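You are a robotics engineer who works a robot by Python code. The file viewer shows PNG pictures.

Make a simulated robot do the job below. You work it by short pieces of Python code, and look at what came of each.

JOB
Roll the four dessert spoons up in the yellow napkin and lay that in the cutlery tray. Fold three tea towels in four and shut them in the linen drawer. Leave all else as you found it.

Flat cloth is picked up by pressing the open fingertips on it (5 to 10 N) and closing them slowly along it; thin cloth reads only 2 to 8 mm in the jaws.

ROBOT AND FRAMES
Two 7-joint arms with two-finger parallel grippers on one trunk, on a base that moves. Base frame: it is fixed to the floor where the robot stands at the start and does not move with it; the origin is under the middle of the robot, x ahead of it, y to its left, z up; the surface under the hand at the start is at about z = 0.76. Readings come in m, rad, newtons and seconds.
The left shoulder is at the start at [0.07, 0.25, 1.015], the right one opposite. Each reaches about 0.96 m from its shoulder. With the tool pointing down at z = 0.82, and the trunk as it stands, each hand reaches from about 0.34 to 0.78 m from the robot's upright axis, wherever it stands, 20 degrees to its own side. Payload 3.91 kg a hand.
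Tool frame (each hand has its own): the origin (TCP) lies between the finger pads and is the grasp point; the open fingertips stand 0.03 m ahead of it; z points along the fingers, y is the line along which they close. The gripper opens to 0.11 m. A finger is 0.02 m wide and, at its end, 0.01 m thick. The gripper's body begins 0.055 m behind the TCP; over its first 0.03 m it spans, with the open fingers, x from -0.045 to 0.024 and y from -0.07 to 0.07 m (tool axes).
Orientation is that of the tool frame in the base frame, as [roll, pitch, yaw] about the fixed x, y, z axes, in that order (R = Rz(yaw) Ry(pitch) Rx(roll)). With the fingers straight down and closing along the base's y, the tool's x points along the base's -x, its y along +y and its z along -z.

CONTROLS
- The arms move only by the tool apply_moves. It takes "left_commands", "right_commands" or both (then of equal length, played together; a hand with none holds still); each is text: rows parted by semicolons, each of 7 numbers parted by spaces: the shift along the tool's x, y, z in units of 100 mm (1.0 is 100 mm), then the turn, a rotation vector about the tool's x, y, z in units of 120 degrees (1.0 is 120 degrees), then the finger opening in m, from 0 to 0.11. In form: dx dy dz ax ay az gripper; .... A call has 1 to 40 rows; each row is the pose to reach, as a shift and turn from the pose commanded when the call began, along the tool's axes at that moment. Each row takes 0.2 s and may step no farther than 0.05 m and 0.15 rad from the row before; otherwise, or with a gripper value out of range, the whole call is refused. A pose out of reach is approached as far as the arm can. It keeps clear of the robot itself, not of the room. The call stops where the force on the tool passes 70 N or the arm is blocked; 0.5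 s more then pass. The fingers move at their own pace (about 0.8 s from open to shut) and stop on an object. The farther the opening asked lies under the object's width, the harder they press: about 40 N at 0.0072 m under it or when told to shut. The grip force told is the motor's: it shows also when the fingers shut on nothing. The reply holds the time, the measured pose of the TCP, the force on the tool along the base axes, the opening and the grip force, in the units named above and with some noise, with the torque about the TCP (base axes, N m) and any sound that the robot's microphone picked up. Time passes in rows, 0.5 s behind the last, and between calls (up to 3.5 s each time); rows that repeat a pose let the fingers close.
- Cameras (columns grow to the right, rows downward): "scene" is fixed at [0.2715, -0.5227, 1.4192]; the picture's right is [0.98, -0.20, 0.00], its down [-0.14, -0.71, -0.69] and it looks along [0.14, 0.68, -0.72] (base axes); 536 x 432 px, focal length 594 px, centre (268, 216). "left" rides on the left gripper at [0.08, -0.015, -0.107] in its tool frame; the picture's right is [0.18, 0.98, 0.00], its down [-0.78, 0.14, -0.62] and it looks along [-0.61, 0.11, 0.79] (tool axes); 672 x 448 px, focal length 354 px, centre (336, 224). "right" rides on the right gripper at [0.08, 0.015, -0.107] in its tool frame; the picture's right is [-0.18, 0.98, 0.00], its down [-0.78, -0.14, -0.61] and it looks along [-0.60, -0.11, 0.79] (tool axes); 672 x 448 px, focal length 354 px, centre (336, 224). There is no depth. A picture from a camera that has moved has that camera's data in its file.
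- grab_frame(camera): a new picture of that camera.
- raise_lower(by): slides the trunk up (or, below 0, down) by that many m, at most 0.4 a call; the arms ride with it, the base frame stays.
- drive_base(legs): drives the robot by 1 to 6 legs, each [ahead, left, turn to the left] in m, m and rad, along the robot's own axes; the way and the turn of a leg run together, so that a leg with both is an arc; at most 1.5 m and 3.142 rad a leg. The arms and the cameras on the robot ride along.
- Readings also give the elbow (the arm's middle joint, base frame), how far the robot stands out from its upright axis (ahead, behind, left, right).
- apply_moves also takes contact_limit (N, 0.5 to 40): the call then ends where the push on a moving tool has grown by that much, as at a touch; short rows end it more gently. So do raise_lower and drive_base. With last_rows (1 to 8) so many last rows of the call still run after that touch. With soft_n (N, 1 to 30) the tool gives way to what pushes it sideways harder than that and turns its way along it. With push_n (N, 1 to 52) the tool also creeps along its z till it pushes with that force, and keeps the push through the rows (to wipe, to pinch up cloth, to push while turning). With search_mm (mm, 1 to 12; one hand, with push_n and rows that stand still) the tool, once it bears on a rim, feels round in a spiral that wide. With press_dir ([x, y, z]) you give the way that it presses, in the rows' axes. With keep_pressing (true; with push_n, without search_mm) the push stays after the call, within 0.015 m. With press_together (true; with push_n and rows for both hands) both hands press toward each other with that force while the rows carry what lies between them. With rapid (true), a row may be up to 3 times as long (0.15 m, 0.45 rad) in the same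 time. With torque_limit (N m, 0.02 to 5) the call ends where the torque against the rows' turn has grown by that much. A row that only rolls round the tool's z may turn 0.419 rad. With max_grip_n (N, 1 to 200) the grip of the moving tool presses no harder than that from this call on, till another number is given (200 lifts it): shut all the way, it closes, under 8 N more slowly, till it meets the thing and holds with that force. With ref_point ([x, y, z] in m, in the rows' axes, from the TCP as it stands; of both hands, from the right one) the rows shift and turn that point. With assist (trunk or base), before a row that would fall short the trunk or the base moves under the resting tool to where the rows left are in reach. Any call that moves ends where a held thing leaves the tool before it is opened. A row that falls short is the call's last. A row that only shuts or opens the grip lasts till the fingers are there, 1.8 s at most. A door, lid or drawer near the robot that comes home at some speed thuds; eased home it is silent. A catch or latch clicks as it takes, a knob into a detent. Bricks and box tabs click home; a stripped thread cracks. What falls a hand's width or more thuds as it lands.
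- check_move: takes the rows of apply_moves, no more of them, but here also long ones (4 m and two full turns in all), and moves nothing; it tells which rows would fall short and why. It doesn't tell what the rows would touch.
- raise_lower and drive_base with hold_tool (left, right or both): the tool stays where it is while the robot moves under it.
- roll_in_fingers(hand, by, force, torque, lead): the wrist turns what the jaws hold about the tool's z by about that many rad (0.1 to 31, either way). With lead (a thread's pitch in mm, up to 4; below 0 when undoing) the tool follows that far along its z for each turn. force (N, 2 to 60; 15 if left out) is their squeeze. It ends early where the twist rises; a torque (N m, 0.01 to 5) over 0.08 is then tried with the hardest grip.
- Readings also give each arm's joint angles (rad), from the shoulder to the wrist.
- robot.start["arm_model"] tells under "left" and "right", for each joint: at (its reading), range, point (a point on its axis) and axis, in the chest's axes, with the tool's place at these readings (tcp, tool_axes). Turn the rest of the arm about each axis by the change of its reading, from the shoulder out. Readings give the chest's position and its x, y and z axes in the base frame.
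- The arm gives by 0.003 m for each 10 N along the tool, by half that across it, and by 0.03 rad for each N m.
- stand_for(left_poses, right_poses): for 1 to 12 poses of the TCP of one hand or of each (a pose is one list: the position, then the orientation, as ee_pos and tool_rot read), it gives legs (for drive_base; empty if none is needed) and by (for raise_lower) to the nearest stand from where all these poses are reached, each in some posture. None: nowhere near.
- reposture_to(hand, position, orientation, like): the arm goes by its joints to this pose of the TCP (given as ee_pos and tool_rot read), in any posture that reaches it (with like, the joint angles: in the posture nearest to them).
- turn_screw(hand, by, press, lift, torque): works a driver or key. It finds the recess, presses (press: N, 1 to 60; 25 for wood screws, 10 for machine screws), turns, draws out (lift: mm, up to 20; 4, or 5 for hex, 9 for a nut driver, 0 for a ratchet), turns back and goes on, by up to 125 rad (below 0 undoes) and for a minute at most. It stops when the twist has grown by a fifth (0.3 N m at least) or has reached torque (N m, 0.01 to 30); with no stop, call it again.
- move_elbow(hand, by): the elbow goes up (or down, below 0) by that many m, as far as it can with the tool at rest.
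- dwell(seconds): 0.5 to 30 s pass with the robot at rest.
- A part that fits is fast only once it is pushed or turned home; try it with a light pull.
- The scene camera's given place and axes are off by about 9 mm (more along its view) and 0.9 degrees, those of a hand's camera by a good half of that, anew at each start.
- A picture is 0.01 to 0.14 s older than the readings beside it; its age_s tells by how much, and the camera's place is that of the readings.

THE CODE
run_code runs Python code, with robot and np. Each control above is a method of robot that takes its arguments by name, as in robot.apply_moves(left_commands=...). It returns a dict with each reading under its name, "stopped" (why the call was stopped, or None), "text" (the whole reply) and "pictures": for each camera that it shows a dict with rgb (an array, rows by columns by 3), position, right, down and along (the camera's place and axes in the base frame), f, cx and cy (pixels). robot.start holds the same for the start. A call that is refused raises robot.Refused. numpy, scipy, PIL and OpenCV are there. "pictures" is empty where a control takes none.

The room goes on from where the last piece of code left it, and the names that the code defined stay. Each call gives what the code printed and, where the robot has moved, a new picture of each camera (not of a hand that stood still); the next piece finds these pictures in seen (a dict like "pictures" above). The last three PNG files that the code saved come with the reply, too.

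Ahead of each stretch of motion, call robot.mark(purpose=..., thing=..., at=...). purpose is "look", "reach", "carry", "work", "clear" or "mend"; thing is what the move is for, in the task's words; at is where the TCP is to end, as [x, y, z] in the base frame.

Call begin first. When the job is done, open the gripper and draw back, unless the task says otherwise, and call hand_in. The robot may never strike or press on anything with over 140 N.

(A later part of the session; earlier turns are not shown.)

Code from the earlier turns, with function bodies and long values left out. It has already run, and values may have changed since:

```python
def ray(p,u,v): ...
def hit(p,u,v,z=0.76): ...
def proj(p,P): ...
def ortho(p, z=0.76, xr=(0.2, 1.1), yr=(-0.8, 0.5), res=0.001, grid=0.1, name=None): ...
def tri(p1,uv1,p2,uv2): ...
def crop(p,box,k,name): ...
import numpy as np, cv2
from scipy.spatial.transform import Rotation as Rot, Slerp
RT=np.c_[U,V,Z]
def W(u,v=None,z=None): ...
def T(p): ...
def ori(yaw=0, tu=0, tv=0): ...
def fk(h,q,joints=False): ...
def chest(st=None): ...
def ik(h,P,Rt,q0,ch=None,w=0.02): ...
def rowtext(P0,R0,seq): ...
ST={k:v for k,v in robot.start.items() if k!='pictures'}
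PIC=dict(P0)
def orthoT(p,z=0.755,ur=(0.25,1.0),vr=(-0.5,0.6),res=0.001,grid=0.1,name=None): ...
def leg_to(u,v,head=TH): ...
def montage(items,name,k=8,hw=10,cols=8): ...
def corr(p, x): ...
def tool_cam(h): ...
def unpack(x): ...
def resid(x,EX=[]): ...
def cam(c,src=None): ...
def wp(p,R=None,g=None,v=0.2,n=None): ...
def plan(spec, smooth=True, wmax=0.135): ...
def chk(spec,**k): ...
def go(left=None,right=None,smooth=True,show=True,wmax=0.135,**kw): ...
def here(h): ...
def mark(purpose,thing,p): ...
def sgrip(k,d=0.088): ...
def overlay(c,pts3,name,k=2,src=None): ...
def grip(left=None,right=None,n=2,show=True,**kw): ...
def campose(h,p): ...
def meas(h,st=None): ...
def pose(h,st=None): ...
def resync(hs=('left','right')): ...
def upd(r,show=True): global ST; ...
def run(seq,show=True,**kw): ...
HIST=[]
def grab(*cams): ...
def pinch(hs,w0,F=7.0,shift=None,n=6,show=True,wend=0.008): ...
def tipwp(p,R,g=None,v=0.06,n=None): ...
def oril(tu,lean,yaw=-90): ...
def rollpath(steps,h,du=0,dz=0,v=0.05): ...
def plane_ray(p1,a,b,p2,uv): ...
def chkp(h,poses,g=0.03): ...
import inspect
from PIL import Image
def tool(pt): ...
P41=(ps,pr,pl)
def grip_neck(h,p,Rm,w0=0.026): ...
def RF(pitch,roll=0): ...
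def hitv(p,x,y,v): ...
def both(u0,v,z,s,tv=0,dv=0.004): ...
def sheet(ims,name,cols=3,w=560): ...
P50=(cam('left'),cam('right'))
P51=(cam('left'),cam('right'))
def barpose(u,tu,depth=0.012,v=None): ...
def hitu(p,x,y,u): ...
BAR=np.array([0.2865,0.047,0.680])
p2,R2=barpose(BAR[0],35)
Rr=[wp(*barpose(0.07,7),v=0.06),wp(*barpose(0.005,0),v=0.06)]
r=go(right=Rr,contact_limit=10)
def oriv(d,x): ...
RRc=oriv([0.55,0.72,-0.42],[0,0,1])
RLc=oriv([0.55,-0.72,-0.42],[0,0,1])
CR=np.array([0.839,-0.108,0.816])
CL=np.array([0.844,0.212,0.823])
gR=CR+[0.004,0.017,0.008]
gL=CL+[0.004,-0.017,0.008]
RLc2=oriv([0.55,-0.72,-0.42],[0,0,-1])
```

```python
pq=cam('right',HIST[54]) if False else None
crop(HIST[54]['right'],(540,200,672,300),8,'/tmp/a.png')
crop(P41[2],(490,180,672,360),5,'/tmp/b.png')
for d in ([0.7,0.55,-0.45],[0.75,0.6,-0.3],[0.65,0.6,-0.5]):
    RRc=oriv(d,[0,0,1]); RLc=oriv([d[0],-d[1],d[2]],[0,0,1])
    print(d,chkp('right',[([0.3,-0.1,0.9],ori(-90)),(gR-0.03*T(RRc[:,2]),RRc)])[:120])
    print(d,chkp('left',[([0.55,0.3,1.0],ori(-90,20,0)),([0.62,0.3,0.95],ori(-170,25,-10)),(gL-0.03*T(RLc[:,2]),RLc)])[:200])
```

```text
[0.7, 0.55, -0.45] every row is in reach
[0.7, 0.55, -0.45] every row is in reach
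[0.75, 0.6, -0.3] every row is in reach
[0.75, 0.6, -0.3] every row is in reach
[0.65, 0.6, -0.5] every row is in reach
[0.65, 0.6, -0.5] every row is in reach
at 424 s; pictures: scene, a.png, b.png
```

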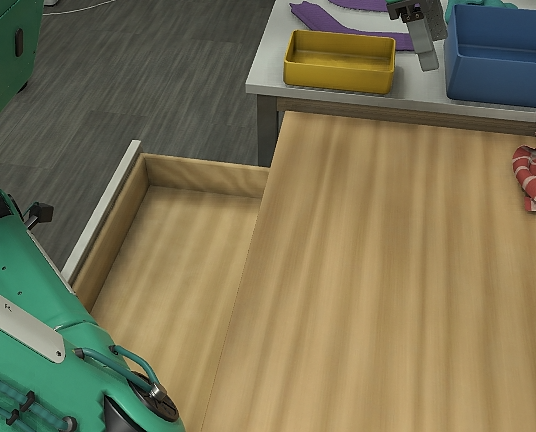

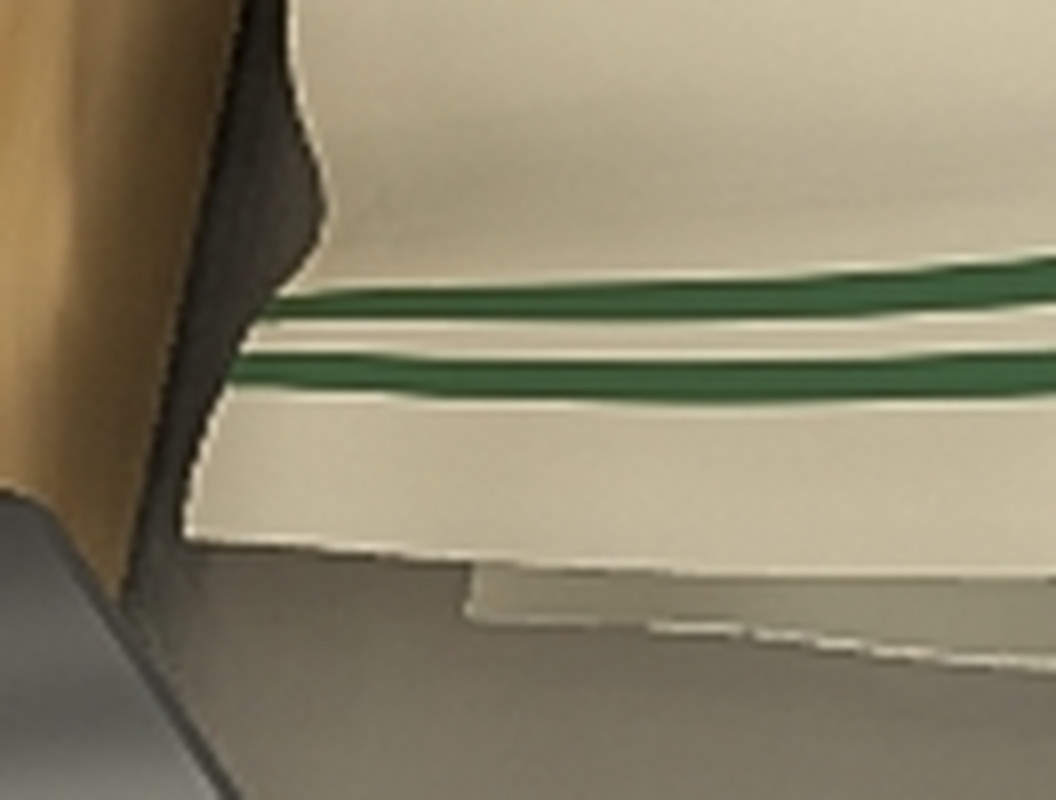

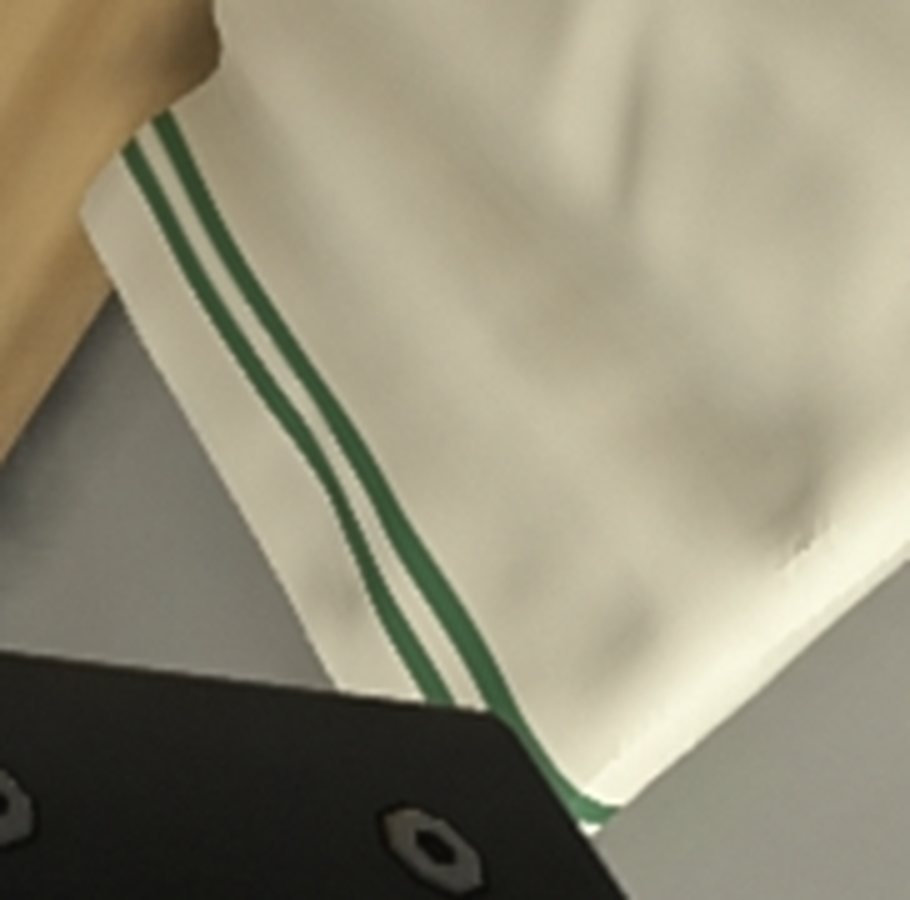

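```python
d=[0.65,0.6,-0.5]
RRc=oriv(d,[0,0,1]); RLc=oriv([d[0],-d[1],d[2]],[0,0,1]); dR=T(RRc[:,2]); dL=T(RLc[:,2])
p=here('right')
mark('clear','linen drawer handle',[0.02,0.045,0.80])
go(right=[wp(p,ori(-90),0.026,n=2),wp([0.005,0.047,0.775],ori(-90),0.026,v=0.15)],max_grip_n=200,show=False)
mark('reach','tea towel on the rail',gR-0.03*dR)
Rr=[wp([0.08,0.03,0.83],ori(-90,5),0.03),wp([0.33,-0.08,0.92],ori(-100,20,15),0.03),wp([0.60,-0.17,0.93],ori(-125,40,30),0.03),wp(gR-0.09*dR,RRc,0.034,v=0.15)]
L=[wp([0.53,0.32,1.04],ori(-35,24),0.05),wp([0.56,0.32,1.01],ori(-100,22,-5),0.04),wp([0.66,0.30,0.96],ori(-170,30,-18),0.035),wp(gL-0.09*dL,RLc,0.034,v=0.15)]
chk({'left':L,'right':Rr})
```

```text
30 rows: right hand would fall short: row 2, 3, 4, 5, 6, 7, 8, 9, 10, 11, 12, 13, 14, 15, 16, 17, 18, 19, 20, 21, 22, 23, 24, 25, 26, 27, 28, 29, 30 (row 2: the arm would meet the robot's body; short by 0.006 m and 0.0 rad; another posture of the arm reaches the last pose; with assist the robot looks for a place from which the rows are in reach)
at 426 s; pictures: scene, right
```

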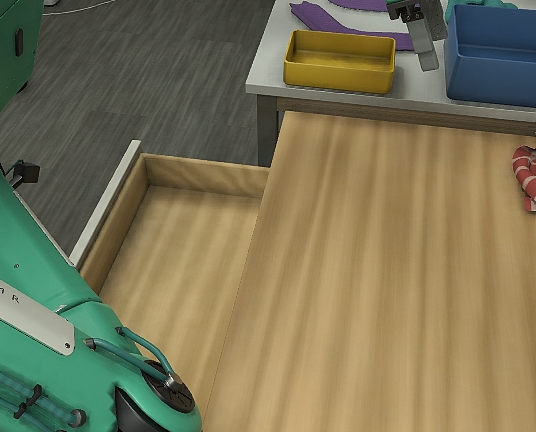

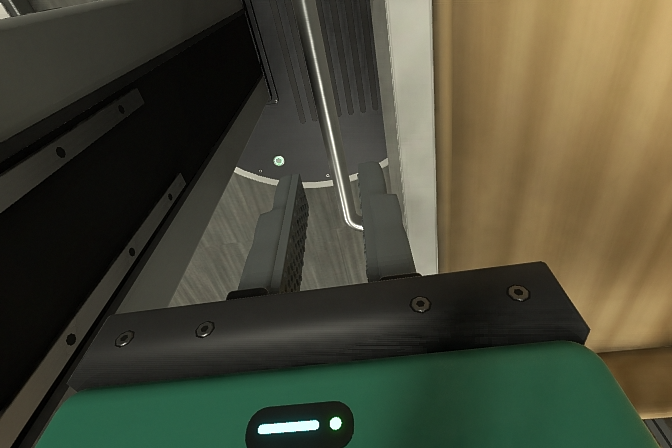

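```python
Rr=[wp([0.15,0.02,0.782],ori(-90,0),0.03),wp([0.26,-0.05,0.86],ori(-95,8,5),0.03),wp([0.40,-0.11,0.92],ori(-105,22,18),0.03),wp([0.60,-0.17,0.93],ori(-125,40,30),0.03),wp(gR-0.09*dR,RRc,0.034,v=0.15)]
L=[wp([0.525,0.32,1.045],ori(-35,24),0.05),wp([0.54,0.32,1.03],ori(-68,23),0.05),wp([0.57,0.32,1.01],ori(-105,22,-5),0.04),wp([0.66,0.30,0.96],ori(-170,30,-18),0.035),wp(gL-0.09*dL,RLc,0.034,v=0.15)]
def chkok(spec,**k):
    seq=plan(spec,**k); n=len(next(iter(seq.values())))
    idx=np.unique(np.linspace(0,n-1,min(n,40)).round().astype(int))
    r=robot.check_move(**{h+'_commands':rowtext(*pose(h),[seq[h][i] for i in idx]) for h in seq}); print(n,'rows:',r['text'][:420])
    return r['text'].startswith('every row')
if chkok({'left':L,'right':Rr}):
    go(left=L,right=Rr)
    grab('left','right','scene')
```

```text
31 rows: every row is in reach
  > left hand out of reach, approached as far as the arm can: row 29 (row 29: joint 7 at its end (1 is at the shoulder); short by 0.018 m and 0.105 rad)
L uvz [0.7438 0.2655 0.9077] zdir [ 0.64 -0.47 -0.61] yaw 166 w 0.0341 gf 0.0 F [-0.4 -0.1  0.1] q [ 1.32  0.69 -1.71  1.26  1.54 -0.32 -2.98]
R uvz [ 0.7393 -0.1542  0.8802] zdir [ 0.63  0.56 -0.53] yaw -131 w 0.0326 gf 0.0 F [-0.3 -0.1 -1. ] q [ 1.62  0.49 -2.45  1.2  -1.89 -0.27  0.56]
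  ! off by left [-0.0467  0.0173  0.0324] [0.0251 0.2439 0.2453]
  ! off by right [-0.0462 -0.01    0.0119] [-0.0705  0.0245  0.0132]
at 433 s; pictures: scene, right, left
```

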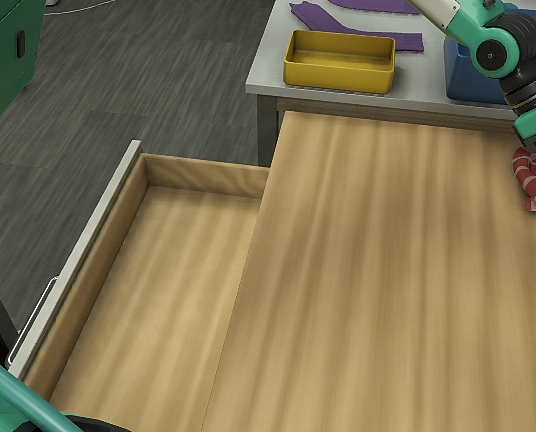

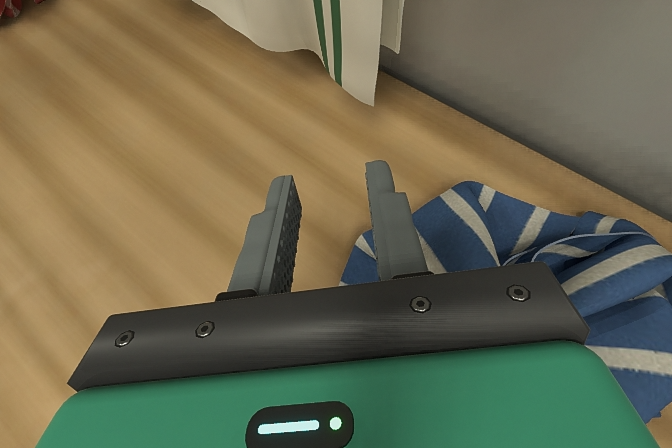

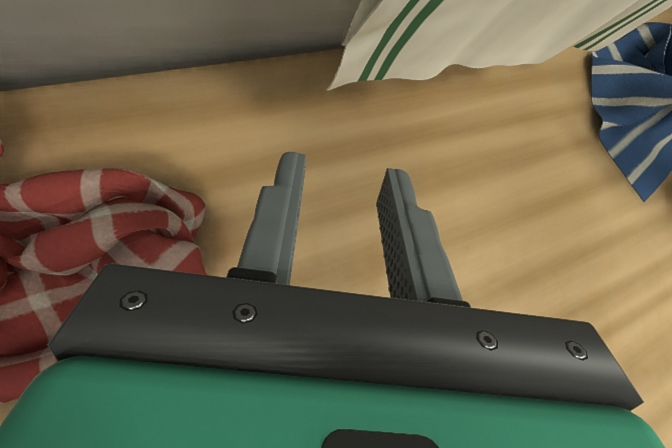

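```python
pl,pr=cam('left'),cam('right'); P53=(pl,pr)
a=tri(pr,(373.5,106),P51[1],(305,154)); b=tri(pl,(327,91),P50[0],(383,174)); print(T(a[0]),a[1],T(b[0]),b[1])
a2=tri(pr,(373.5,106),P50[0],(156,167)); b2=tri(pl,(327,91),P51[1],(500,127)); print(T(a2[0]),T(b2[0]))
Pm,Rm=meas('left'); print('left axes',T(Rm[:,0]),T(Rm[:,1]),T(Rm[:,2]))
Pm,Rm=meas('right'); print('right axes',T(Rm[:,0]),T(Rm[:,1]),T(Rm[:,2]))
bk=tri(pr,(399,54),cam('right',HIST[54]),(540+468/8,200+620/8)); print('back corner',T(bk[0]),bk[1])
for x,y in [(342,84),(327,72),(305,49)]: print(hitu(pr,x,y,0.84))
crop(pr,(260,0,440,130),6,'/tmp/a.png'); crop(pl,(300,0,480,130),6,'/tmp/b.png')
```

```text
[ 0.8355 -0.1064  0.818 ] 0.0015882237028231377 [0.8348 0.2115 0.8287] 0.0009127035389837061
[ 0.8361 -0.1057  0.818 ] [0.837  0.209  0.8268]
left axes [ 0.6181 -0.1577  0.7701] [-0.457  -0.8692  0.1889] [ 0.6396 -0.4687 -0.6093]
right axes [0.3541 0.4025 0.8442] [ 0.6878 -0.7237  0.0565] [ 0.6336  0.5606 -0.5331]
back corner [ 0.8533 -0.1113  0.8506] 0.00016001558678054563
[ 0.84   -0.0758  0.8163]
[ 0.84  -0.063  0.82 ]
[ 0.84   -0.0453  0.8308]
at 433 s; pictures: a.png, b.png
```

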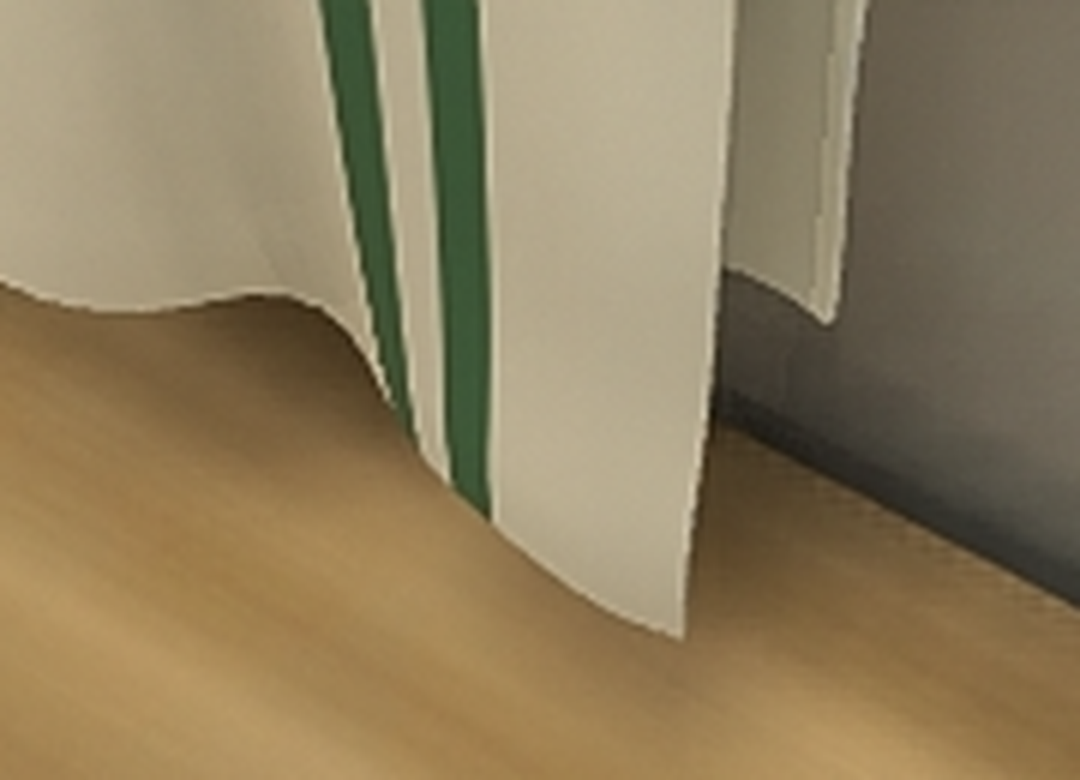

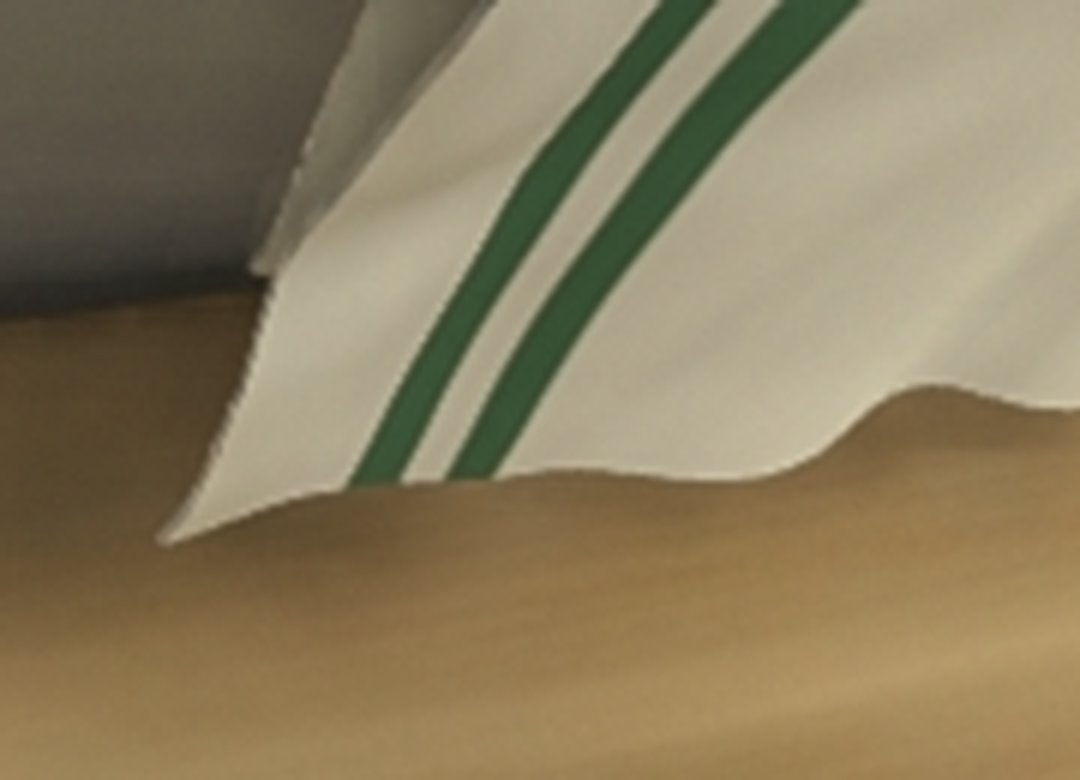

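```python
CR=np.array([0.836,-0.106,0.818]); gR=CR+[0.006,0.018,0.007]
mark('reach','tea towel on the rail',gR-0.03*dR)
go(right=[wp(gR-0.065*dR,RRc,0.032,v=0.12)],show=False)
r=go(right=[wp(gR-0.03*dR,RRc,0.032,v=0.05)],contact_limit=3)
grab('right','left')
crop(PIC['right'],(220,40,460,280),4,'/tmp/a.png')
```

```text
R uvz [ 0.823  -0.1055  0.8401] zdir [ 0.64  0.59 -0.49] yaw -138 w 0.0326 gf 0.0 F [ 0.5 -0.7  0.6] q [ 1.38  0.2  -2.44  0.57 -2.32 -0.46  1.2 ]
at 437 s; pictures: scene, right, a.png
```

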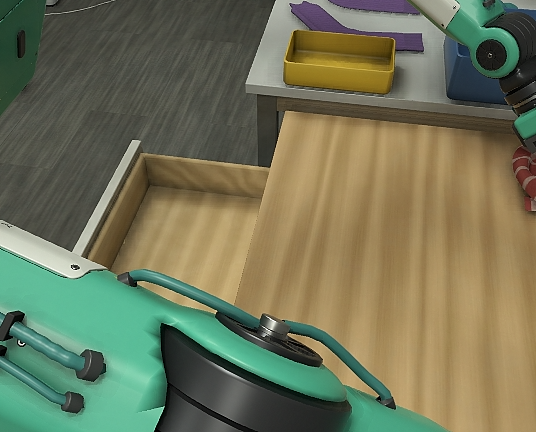

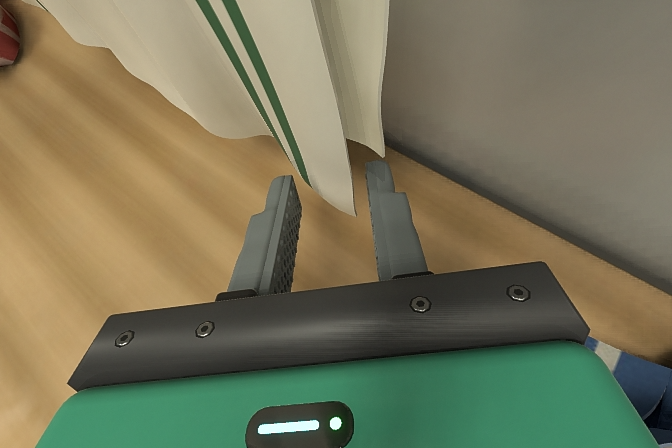

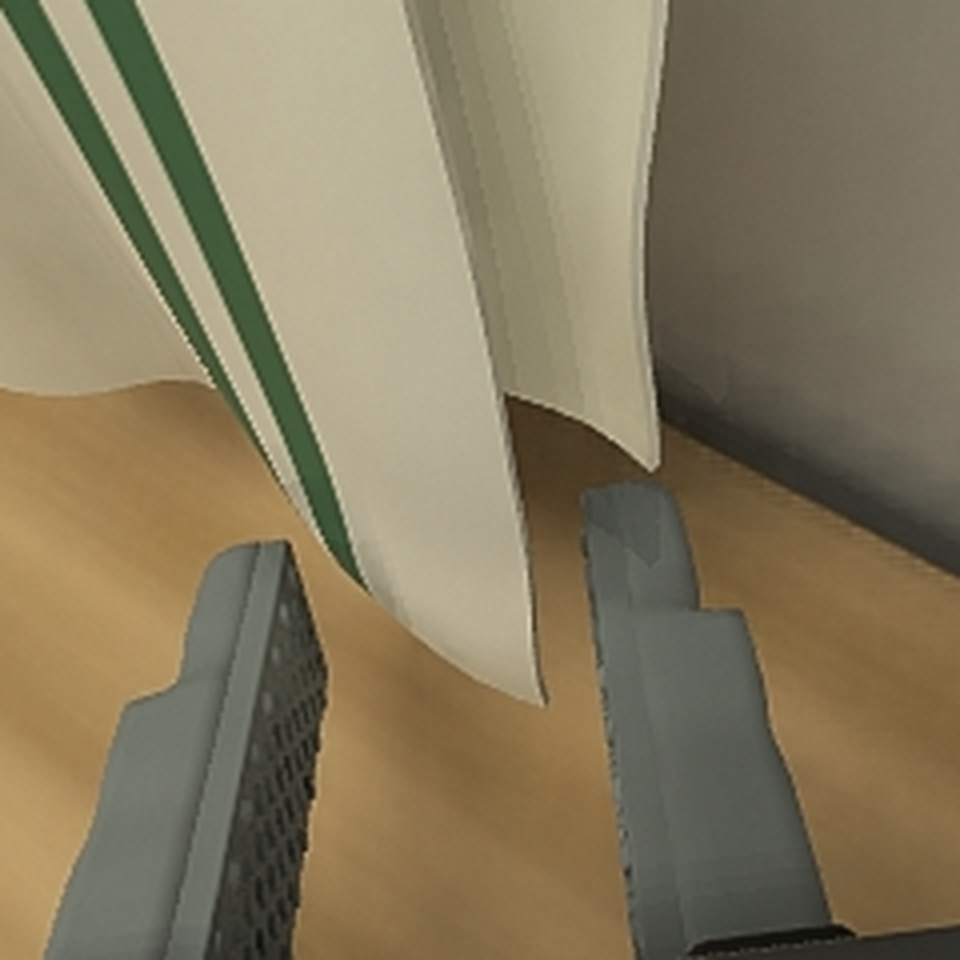

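```python
p=here('right')
r=go(right=[wp(p,RRc,0.0,n=1),wp(p,RRc,0.0,n=3)],max_grip_n=9)
grab('right','left')
crop(PIC['right'],(220,40,460,280),4,'/tmp/a.png')
```

```text
R uvz [ 0.8229 -0.1057  0.8398] zdir [ 0.64  0.59 -0.49] yaw -137 w 0.0019 gf 11.4 F [-0.9 -0.4 -0.2] q [ 1.37  0.21 -2.43  0.58 -2.32 -0.46  1.18]
at 439 s; pictures: scene, right, a.png
```

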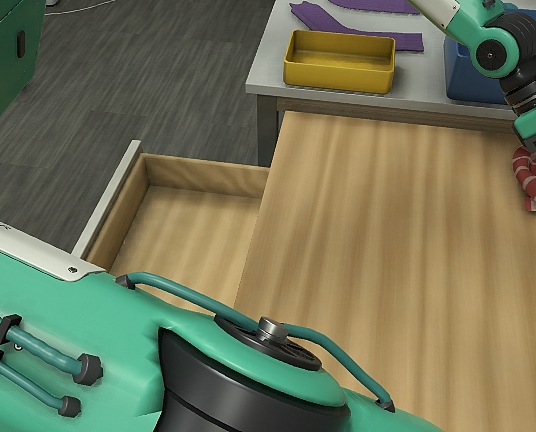

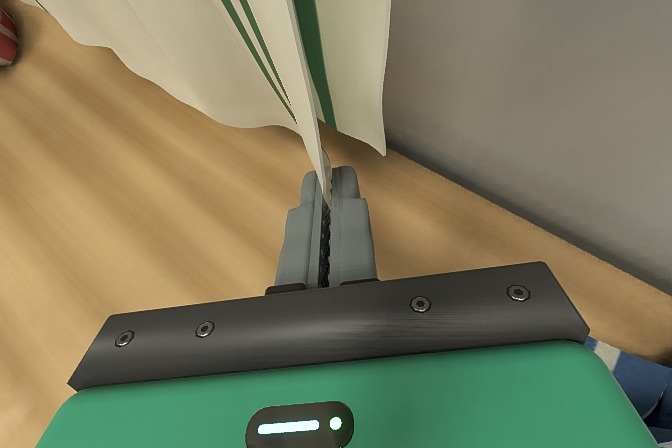

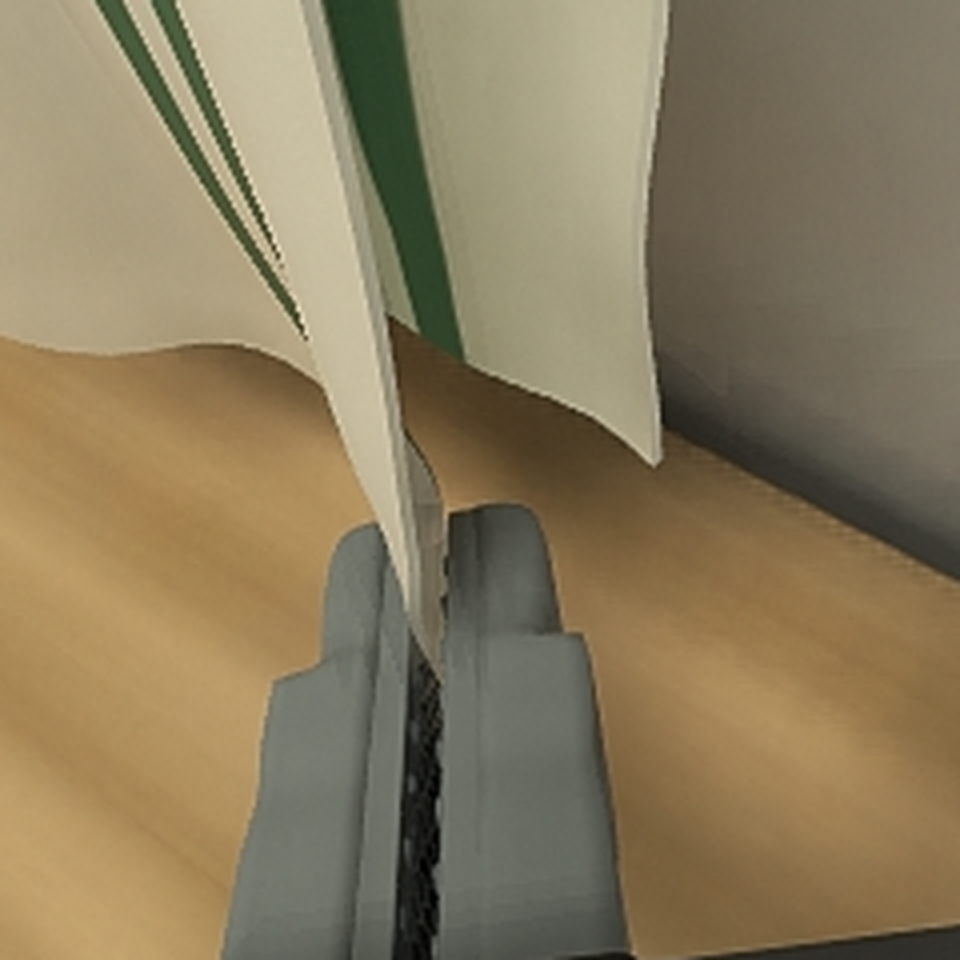

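```python
CL=np.array([0.836,0.210,0.828]); gL=CL+[0.005,-0.017,0.008]
import itertools
for d,x in [([0.65,-0.6,-0.5],[0,0,1]),([0.55,-0.6,-0.58],[0,0,1]),([0.6,-0.5,-0.62],[0,0,1]),([0.65,-0.6,-0.5],[0.3,0.3,1]),([0.55,-0.65,-0.52],[0.25,0.2,1]),([0.5,-0.6,-0.62],[0.25,0.2,1]),([0.7,-0.6,-0.38],[0.2,0.2,1])]:
    Rm=oriv(d,x); dd=T(Rm[:,2])
    seq={'left':[wp(gL-0.075*dd,Rm,0.034),wp(gL-0.03*dd,Rm,0.034)]}
    print(d,x,np.round(T(Rm[:,1]),2),end=' '); chkok(seq)
```

```text
[0.65, -0.6, -0.5] [0, 0, 1] [-0.68 -0.73  0.  ] 5 rows: left hand would fall short: row 1, 2, 3, 4, 5 (row 1: joint 7 at its end (1 is at the shoulder); short by 0.022 m and 0.122 rad; another posture of the arm reaches the last pose; with assist the robot looks for a place from which the rows are in reach)
[0.55, -0.6, -0.58] [0, 0, 1] [-0.74 -0.68  0.  ] 5 rows: left hand would fall short: row 1, 2, 3, 4, 5 (row 1: joint 7 at its end (1 is at the shoulder); short by 0.023 m and 0.122 rad; another posture of the arm reaches the last pose; with assist the robot looks for a place from which the rows are in reach)
[0.6, -0.5, -0.62] [0, 0, 1] [-0.64 -0.77 -0.  ] 5 rows: left hand would fall short: row 1, 2, 3, 4, 5 (row 1: joint 7 at its end (1 is at the shoulder); short by 0.021 m and 0.087 rad; another posture of the arm reaches the last pose; with assist the robot looks for a place from which the rows are in reach)
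[0.65, -0.6, -0.5] [0.3, 0.3, 1] [-0.45 -0.81  0.38] 4 rows: left hand would fall short: row 1, 2, 3, 4 (row 1: joint 7 at its end (1 is at the shoulder); short by 0.032 m and 0.105 rad; another posture of the arm reaches the last pose; with assist the robot looks for a place from which the rows are in reach)
[0.55, -0.65, -0.52] [0.25, 0.2, 1] [-0.6  -0.74  0.3 ] 4 rows: left hand would fall short: row 1, 2, 3, 4 (row 1: joint 7 at its end (1 is at the shoulder); short by 0.034 m and 0.105 rad; another posture of the arm reaches the last pose; with assist the robot looks for a place from which the rows are in reach)
[0.5, -0.6, -0.62] [0.25, 0.2, 1] [-0.56 -0.77  0.3 ] 4 rows: left hand would fall short: row 1, 2, 3, 4 (row 1: joint 7 at its end (1 is at the shoulder); short by 0.035 m and 0.105 rad; another posture of the arm reaches the last pose; with assist the robot looks for a place from which the rows are in reach)
[0.7, -0.6, -0.38] [0.2, 0.2, 1] [-0.54 -0.8   0.27] 5 rows: left hand would fall short: row 1, 2, 3, 4, 5 (row 1: joint 7 at its end (1 is at the shoulder); short by 0.021 m and 0.087 rad; another posture of the arm reaches the last pose; with assist the robot looks for a place from which the rows are in reach)
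at 439 s; pictures: scene
```

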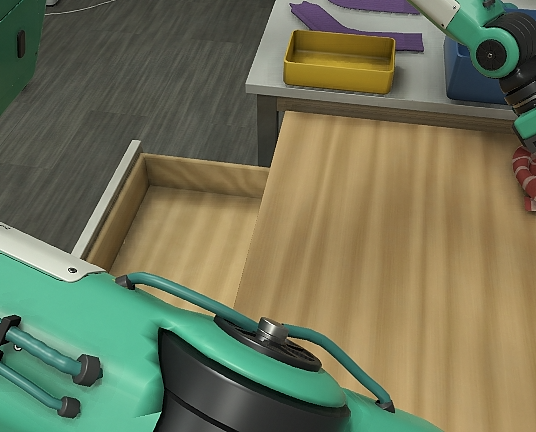

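```python
RLc=oriv([0.55,-0.5,-0.67],[-0.25,0.68,-0.69]); dL=T(RLc[:,2]); print(np.round(T(RLc[:,0]),2),np.round(T(RLc[:,1]),2))
Pm,R0=meas('left')
Rmid=R0@Rot.from_rotvec(0.5*Rot.from_matrix(R0.T@RLc).as_rotvec()).as_matrix()
print(np.degrees(Rot.from_matrix(R0.T@RLc).as_rotvec()), 'cam mid',T(0.08*Rmid[:,0]-0.107*Rmid[:,2]),'cam end',gL-0.03*dL+T(0.08*RLc[:,0]-0.107*RLc[:,2]))
L=[wp([0.76,0.26,0.915],Rmid,0.034),wp(gL-0.085*dL,RLc,0.034)]
chkok({'left':L+[wp(gL-0.03*dL,RLc,0.034)]})
```

```text
[-0.24  0.67 -0.7 ] [0.8  0.55 0.25]
[   5.6289   -6.246  -142.6044] cam mid [-0.0127  0.1096  0.0753] cam end [0.7464 0.3152 0.8717]
22 rows: every row is in reach
at 439 s; pictures: scene
```

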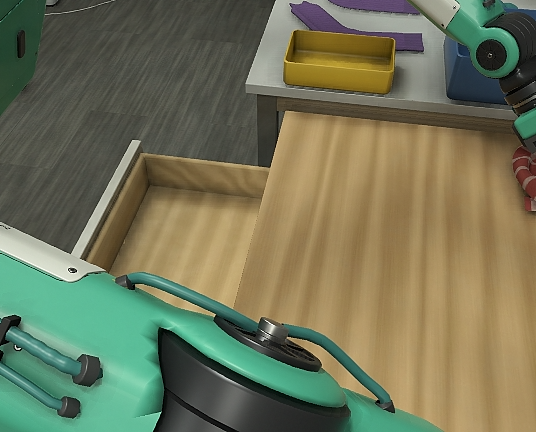

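```python
mark('reach','tea towel on the rail',gL-0.03*dL)
go(left=L,wmax=0.148,show=False)
grab('left'); pl=cam('left'); 
print(proj(pl,W(CL)))
go(left=[wp(gL-0.03*dL,RLc,0.034,v=0.08)])
grab('left','right')
a=Image.fromarray(pl['rgb']).crop((220,20,460,260)).resize((720,720)); b=Image.fromarray(PIC['left']['rgb']).crop((220,40,460,280)).resize((720,720))
sheet([a,b],'/tmp/a.png',cols=2,w=720)
```

```text
(array([355.9932, 106.3461]), np.float64(0.18597358870026895))
L uvz [0.8242 0.2086 0.8537] zdir [ 0.55 -0.5  -0.67] yaw -70 w 0.0341 gf 0.2 F [ 0.7  0.8 -0.5] q [ 1.21  0.28 -1.48  0.57  2.   -0.57 -1.18]
at 445 s; pictures: scene, left, a.png
```

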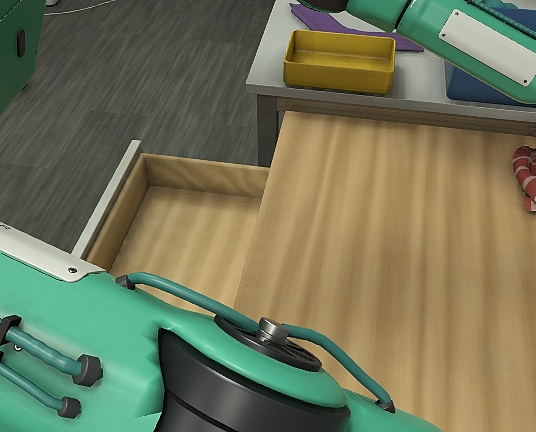

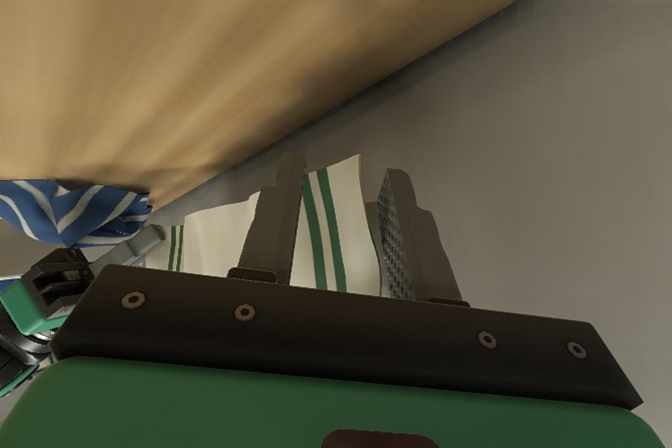

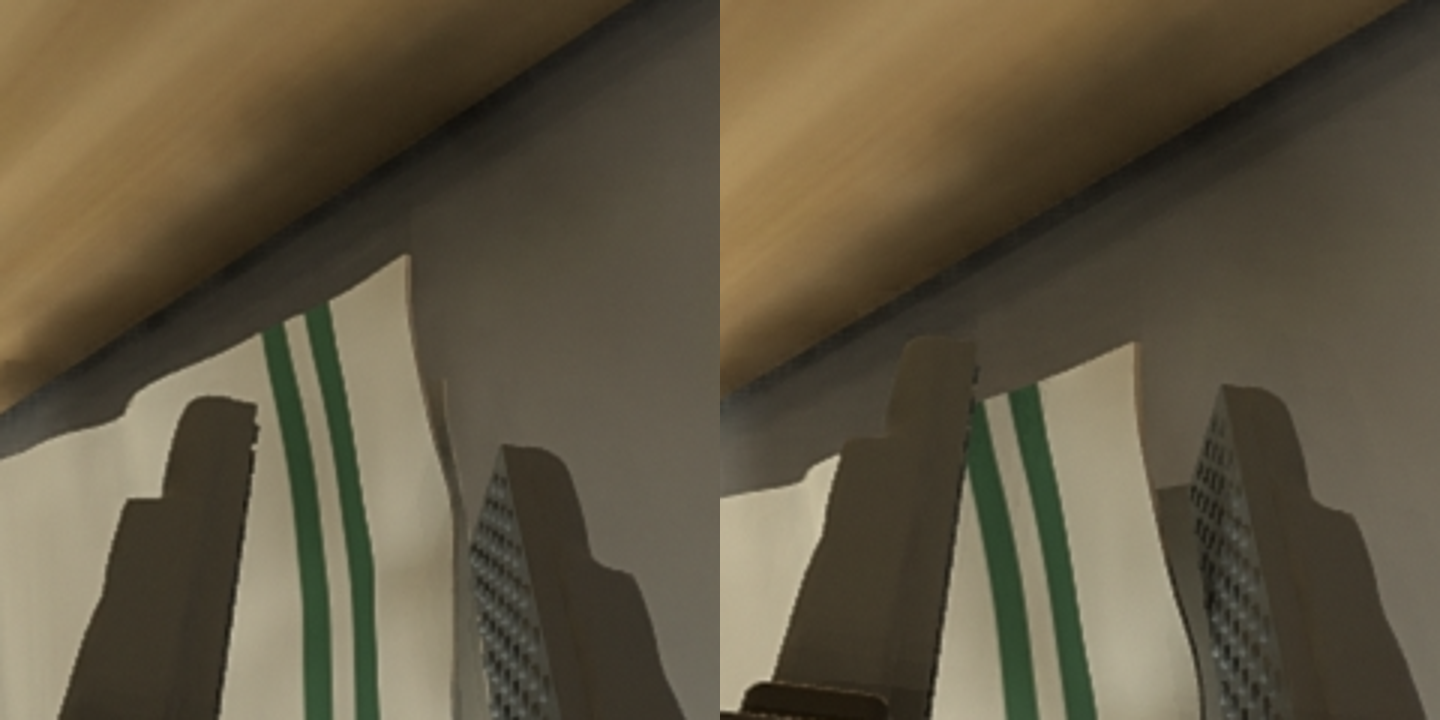

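```python
pL=here('left'); pR=here('right')
go(left=[wp(pL,RLc,0.01,n=2),wp(pL,RLc,0.0,n=1),wp(pL,RLc,0.0,n=2)],right=[wp(pR,RRc,0.0,n=2),wp(pR,RRc,0.0,n=1),wp(pR,RRc,0.0,n=2)],max_grip_n=200)
assert ST['left_grip_width']>0.0007
mark('work','tea towel on the rail',[0.55,0.2,1.2])
go(left=[wp(pL+[-0.07,-0.004,0.035],RLc,v=0.1)],right=[wp(pR+[-0.07,0.004,0.045],RRc,v=0.1)])
grab('left','right','scene')
```

```text
L uvz [0.8236 0.2089 0.8542] zdir [ 0.55 -0.5  -0.67] yaw -71 w 0.002 gf 5.7 F [-0.4 -0.1 -0.4] q [ 1.21  0.29 -1.48  0.59  2.   -0.57 -1.18]
R uvz [ 0.8226 -0.1084  0.8396] zdir [ 0.64  0.59 -0.49] yaw -137 w 0.0019 gf 11.5 F [1.2 0.7 0.4] q [ 1.37  0.21 -2.43  0.57 -2.32 -0.46  1.18]
L uvz [0.7533 0.2065 0.8911] zdir [ 0.55 -0.5  -0.67] yaw -71 w 0.002 gf 5.7 F [ 0.4 -0.2 -0.9] q [ 1.36  0.54 -1.78  1.14  1.75 -0.38 -0.63]
R uvz [ 0.7527 -0.1033  0.8857] zdir [ 0.64  0.59 -0.49] yaw -138 w 0.0019 gf 11.7 F [-0.1 -0.8 -0.9] q [ 1.47  0.5  -2.14  1.16 -2.31 -0.13  0.85]
at 459 s; pictures: scene, right, left
```

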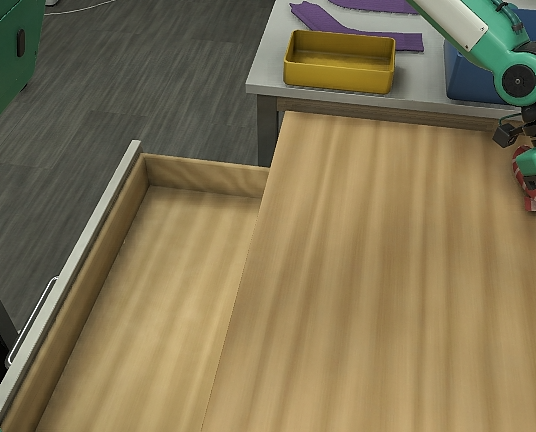

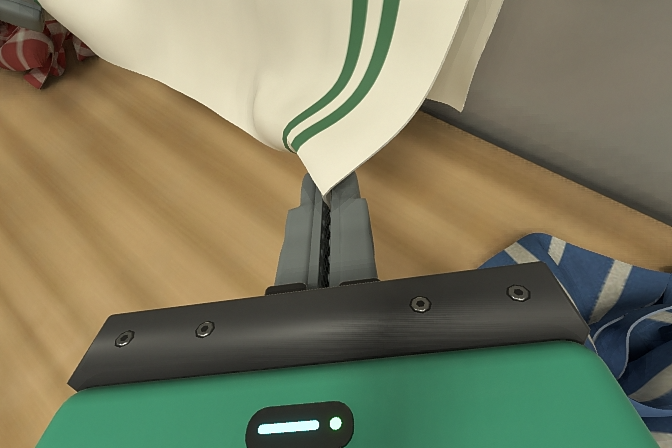

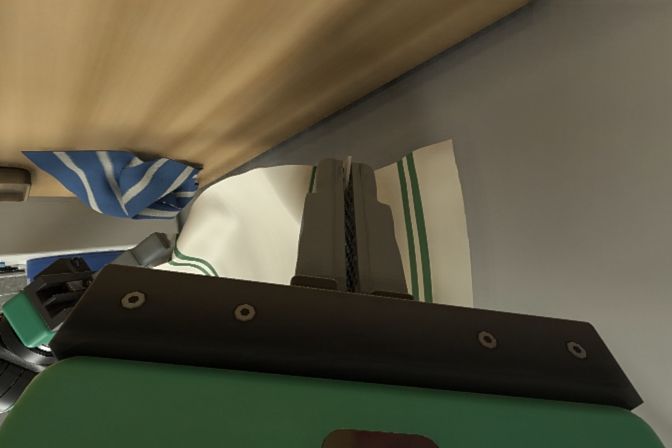

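```python
vc=0.052; hs=0.134
RL1=ori(0,0,-53); RR1=ori(-180,0,53)
def slerp(A,B,t): return A@Rot.from_rotvec(t*Rot.from_matrix(A.T@B).as_rotvec()).as_matrix()
path=[(0.69,0.95,0.3),(0.60,1.08,0.65),(0.50,1.18,0.9),(0.40,1.24,1.0)]
L=[tipwp([u,vc+hs,z],slerp(RLc,RL1,t),v=0.14) for u,z,t in path]
Rr=[tipwp([u,vc-hs,z],slerp(RRc,RR1,t),v=0.14) for u,z,t in path]
path2=[(0.42,1.19),(0.62,1.0),(0.53,0.93),(0.39,0.785)]
chkok({'left':L+[tipwp([u,vc+hs,z],RL1) for u,z in path2],'right':Rr+[tipwp([u,vc-hs,z],RR1) for u,z in path2]})
```

```text
76 rows: right hand would fall short: row 5, 6, 7, 8, 9, 10, 11, 12, 13, 14, 15, 16, 17, 18, 19, 20, 21, 22, 23, 24, 25, 26, 27, 28, 29, 30, 31, 32, 33 (row 5: joint 3, 5 at its end (1 is at the shoulder); short by 0.027 m and 0.087 rad; another posture of the arm reaches the last pose; with assist the robot looks for a place from which the rows are in reach)
at 459 s; pictures: scene
```

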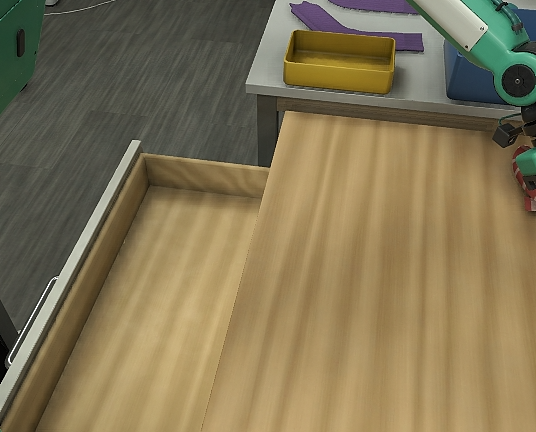

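```python
def mk(Rs_r,Rs_l,path):
    return {'left':[tipwp([u,vc+hs,z],Rm,v=0.14) for (u,z),Rm in zip(path,Rs_l)],'right':[tipwp([u,vc-hs,z],Rm,v=0.14) for (u,z),Rm in zip(path,Rs_r)]}
path=[(0.72,0.92),(0.61,1.06),(0.50,1.18),(0.40,1.24)]
Ls=[slerp(RLc,RL1,t) for t in (0.25,0.6,0.9,1.0)]
for first in [ori(-125,35,30),ori(-125,25,35),ori(-130,30,20),ori(-125,40,25)]:
    Rs=[first,slerp(first,RR1,0.5),slerp(first,RR1,0.85),RR1]
    chkok(mk(Rs,Ls,path))
print(np.round([ (j['range']) for j in robot.start['arm_model']['right']['joints']],2) if 'joints' in robot.start['arm_model']['right'] else robot.start['arm_model']['right'].keys())
```

```text
21 rows: right hand would fall short: row 5, 6, 7, 8, 9, 10, 11, 12, 13, 14, 15, 16, 17, 18, 19, 20, 21 (row 5: joint 3, 5 at its end (1 is at the shoulder); short by 0.026 m and 0.105 rad; another posture of the arm reaches the last pose; with assist the robot looks for a place from which the rows are in reach)
21 rows: right hand would fall short: row 3, 4, 5, 6, 7, 8, 9, 10, 11, 12, 13, 14, 15, 16, 17, 18, 19, 20, 21 (row 3: joint 3, 5 at its end (1 is at the shoulder); short by 0.006 m and 0.035 rad; another posture of the arm reaches the last pose; with assist the robot looks for a place from which the rows are in reach)
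22 rows: right hand would fall short: row 3, 4, 5, 6, 7, 8, 9, 10, 11, 12, 13, 14, 15, 16, 17, 18, 19, 20, 21, 22 (row 3: joint 3 at its end (1 is at the shoulder); short by 0.014 m and 0.087 rad; another posture of the arm reaches the last pose; with assist the robot looks for a place from which the rows are in reach)
21 rows: every row is in reach
dict_keys(['at', 'range', 'point', 'axis', 'slides', 'tcp', 'tool_axes'])
at 459 s; pictures: scene
```

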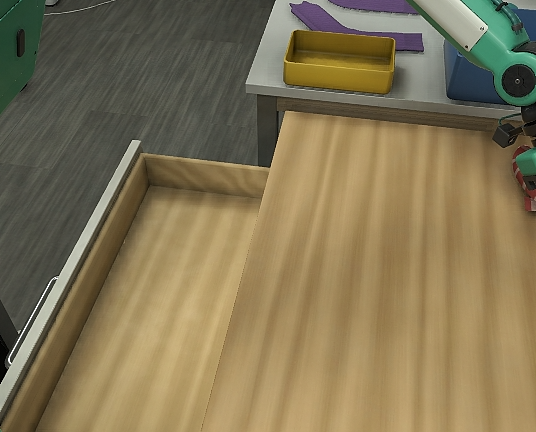

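```python
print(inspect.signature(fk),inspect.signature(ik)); print(np.round(robot.start['arm_model']['right']['range'],2)); print(np.round(robot.start['arm_model']['left']['range'],2))
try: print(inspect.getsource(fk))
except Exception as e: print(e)
q=np.array(ST['right_joint angles']); 
o=fk('right',q); print([np.round(x,3) if not isinstance(x,list) else len(x) for x in o])
```

```text
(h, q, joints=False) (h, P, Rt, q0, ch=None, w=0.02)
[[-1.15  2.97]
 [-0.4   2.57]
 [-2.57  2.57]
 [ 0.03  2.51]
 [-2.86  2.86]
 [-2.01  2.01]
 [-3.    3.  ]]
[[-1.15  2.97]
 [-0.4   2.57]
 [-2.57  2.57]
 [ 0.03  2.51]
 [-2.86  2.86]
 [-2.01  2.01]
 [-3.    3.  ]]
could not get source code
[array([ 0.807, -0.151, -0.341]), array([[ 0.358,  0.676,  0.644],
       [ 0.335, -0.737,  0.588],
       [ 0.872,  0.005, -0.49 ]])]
at 459 s; pictures: none, as the robot has not moved
```

```python
for dq in (0.3,0.5,0.7):
    q2=q.copy(); q2[5]+=dq; P_,R_=fk('right',q2); print(dq,np.round(R_[:,2],2),np.round(R_[:,0],2))
q2=q.copy(); q2[5]+=0.55; R_=fk('right',q2)[1]; first=oriv(R_[:,2],R_[:,0])
path=[(0.745,0.895),(0.62,1.05),(0.50,1.18),(0.40,1.24)]
Ls=[slerp(RLc,RL1,t) for t in (0.2,0.6,0.9,1.0)]
Rs=[first,slerp(first,RR1,0.45),slerp(first,RR1,0.8),RR1]
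spec=mk(Rs,Ls,path); chkok(spec)
path2=[(0.42,1.19),(0.62,1.0),(0.53,0.93),(0.39,0.785)]
chkok({'left':spec['left']+[tipwp([u,vc+hs,z],RL1,v=0.2) for u,z in path2],'right':spec['right']+[tipwp([u,vc-hs,z],RR1,v=0.2) for u,z in path2]})
```

```text
0.3 [ 0.7   0.33 -0.64] [0.49 0.43 0.76]
0.5 [ 0.7   0.14 -0.7 ] [0.58 0.46 0.67]
0.7 [ 0.67 -0.05 -0.74] [0.67 0.46 0.58]
25 rows: every row is in reach
43 rows: every row is in reach
at 459 s; pictures: scene
```

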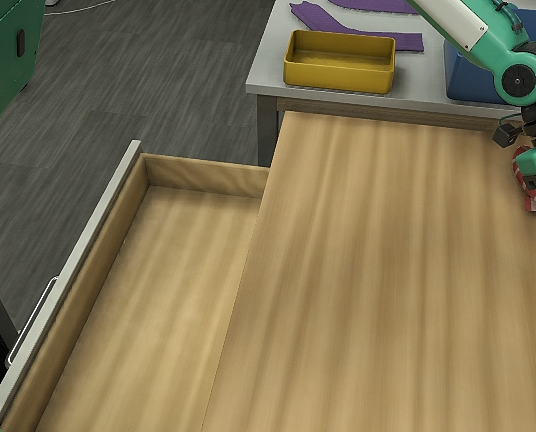

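```python
mark('carry','tea towel on the rail',[0.40,0.2,1.26])
go(left=spec['left'][:2],right=spec['right'][:2],max_grip_n=30)
if ST['left_grip_width']>0.001 and ST['right_grip_width']>0.001 and abs(ST['left_ft_force'][1])<6:
    go(left=spec['left'][2:],right=spec['right'][2:])
grab('left','right','scene')
```

```text
L uvz [0.6162 0.2039 1.0734] zdir [ 0.18 -0.65 -0.74] yaw -17 w 0.0019 gf 39.9 F [-0.6 -0.3 -0.5] q [ 1.69  0.8  -1.79  1.59  2.12 -0.82  0.13]
R uvz [ 0.6094 -0.0923  1.0747] zdir [ 0.36  0.41 -0.84] yaw -168 w 0.0015 gf 39.8 F [0.4 0.8 0.2] q [ 1.75  0.75 -1.81  1.74 -1.54  0.85  0.7 ]
L uvz [0.4001 0.2108 1.2581] zdir [ 0.   -0.8  -0.61] yaw 0 w 0.0019 gf 39.6 F [ 0.6  0.3 -1.3] q [ 2.01  1.14 -1.68  2.11  2.44 -0.97  0.85]
R uvz [ 0.3978 -0.1033  1.2588] zdir [ 0.   0.8 -0.6] yaw 180 w 0.0015 gf 40.1 F [0.1 0.2 0.5] q [ 1.86  1.13 -1.5   2.12 -0.78  1.    0.92]
at 466 s; pictures: scene, right, left
```

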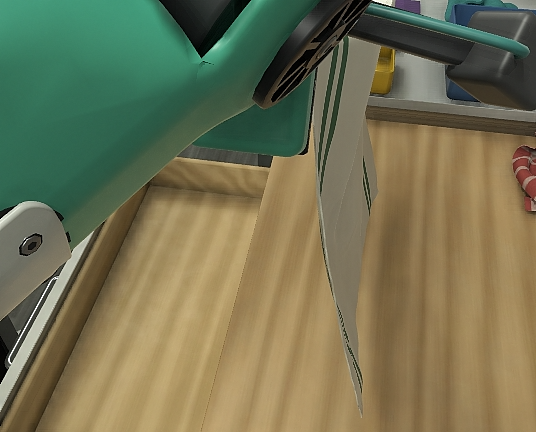

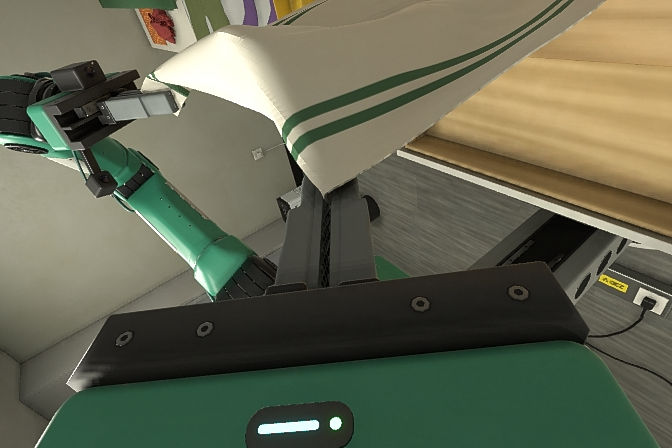

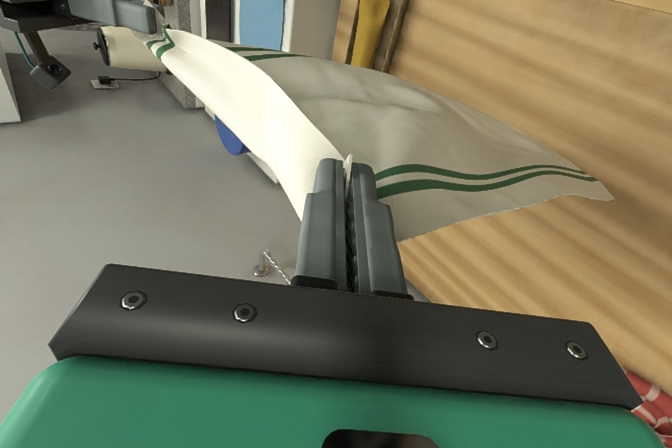

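```python
r=go(left=[tipwp([0.40,vc+hs+0.02,1.24],RL1,v=0.03)],right=[tipwp([0.40,vc-hs-0.02,1.24],RR1,v=0.03)],contact_limit=2)
def tip(h):
    P,Rm=meas(h); return T(P+0.03*Rm[:,2])
print(tip('left'),tip('right'))
```

```text
STOPPED: stopped in row 4 (left hand): the force on the tool changed by as much as was asked; the commanded pose now lies on the row's line, as far along as the tool got
  > stopped in row 4 (left hand): the force on the tool changed by as much as was asked; the commanded pose now lies on the row's line, as far along as the tool got
L uvz [0.4011 0.2216 1.258 ] zdir [ 0.   -0.8  -0.61] yaw 0 w 0.0019 gf 40.2 F [ 0.4 -1.3 -1.2] q [ 2.    1.16 -1.67  2.1   2.44 -1.    0.83]
R uvz [ 0.3993 -0.1173  1.2577] zdir [ 0.   0.8 -0.6] yaw -180 w 0.0015 gf 39.3 F [ 0.3  1.9 -0.4] q [ 1.85  1.15 -1.49  2.1  -0.77  1.03  0.9 ]
[0.4011 0.1978 1.2398] [ 0.3993 -0.0934  1.2396]
at 471 s; pictures: scene, right, left
```

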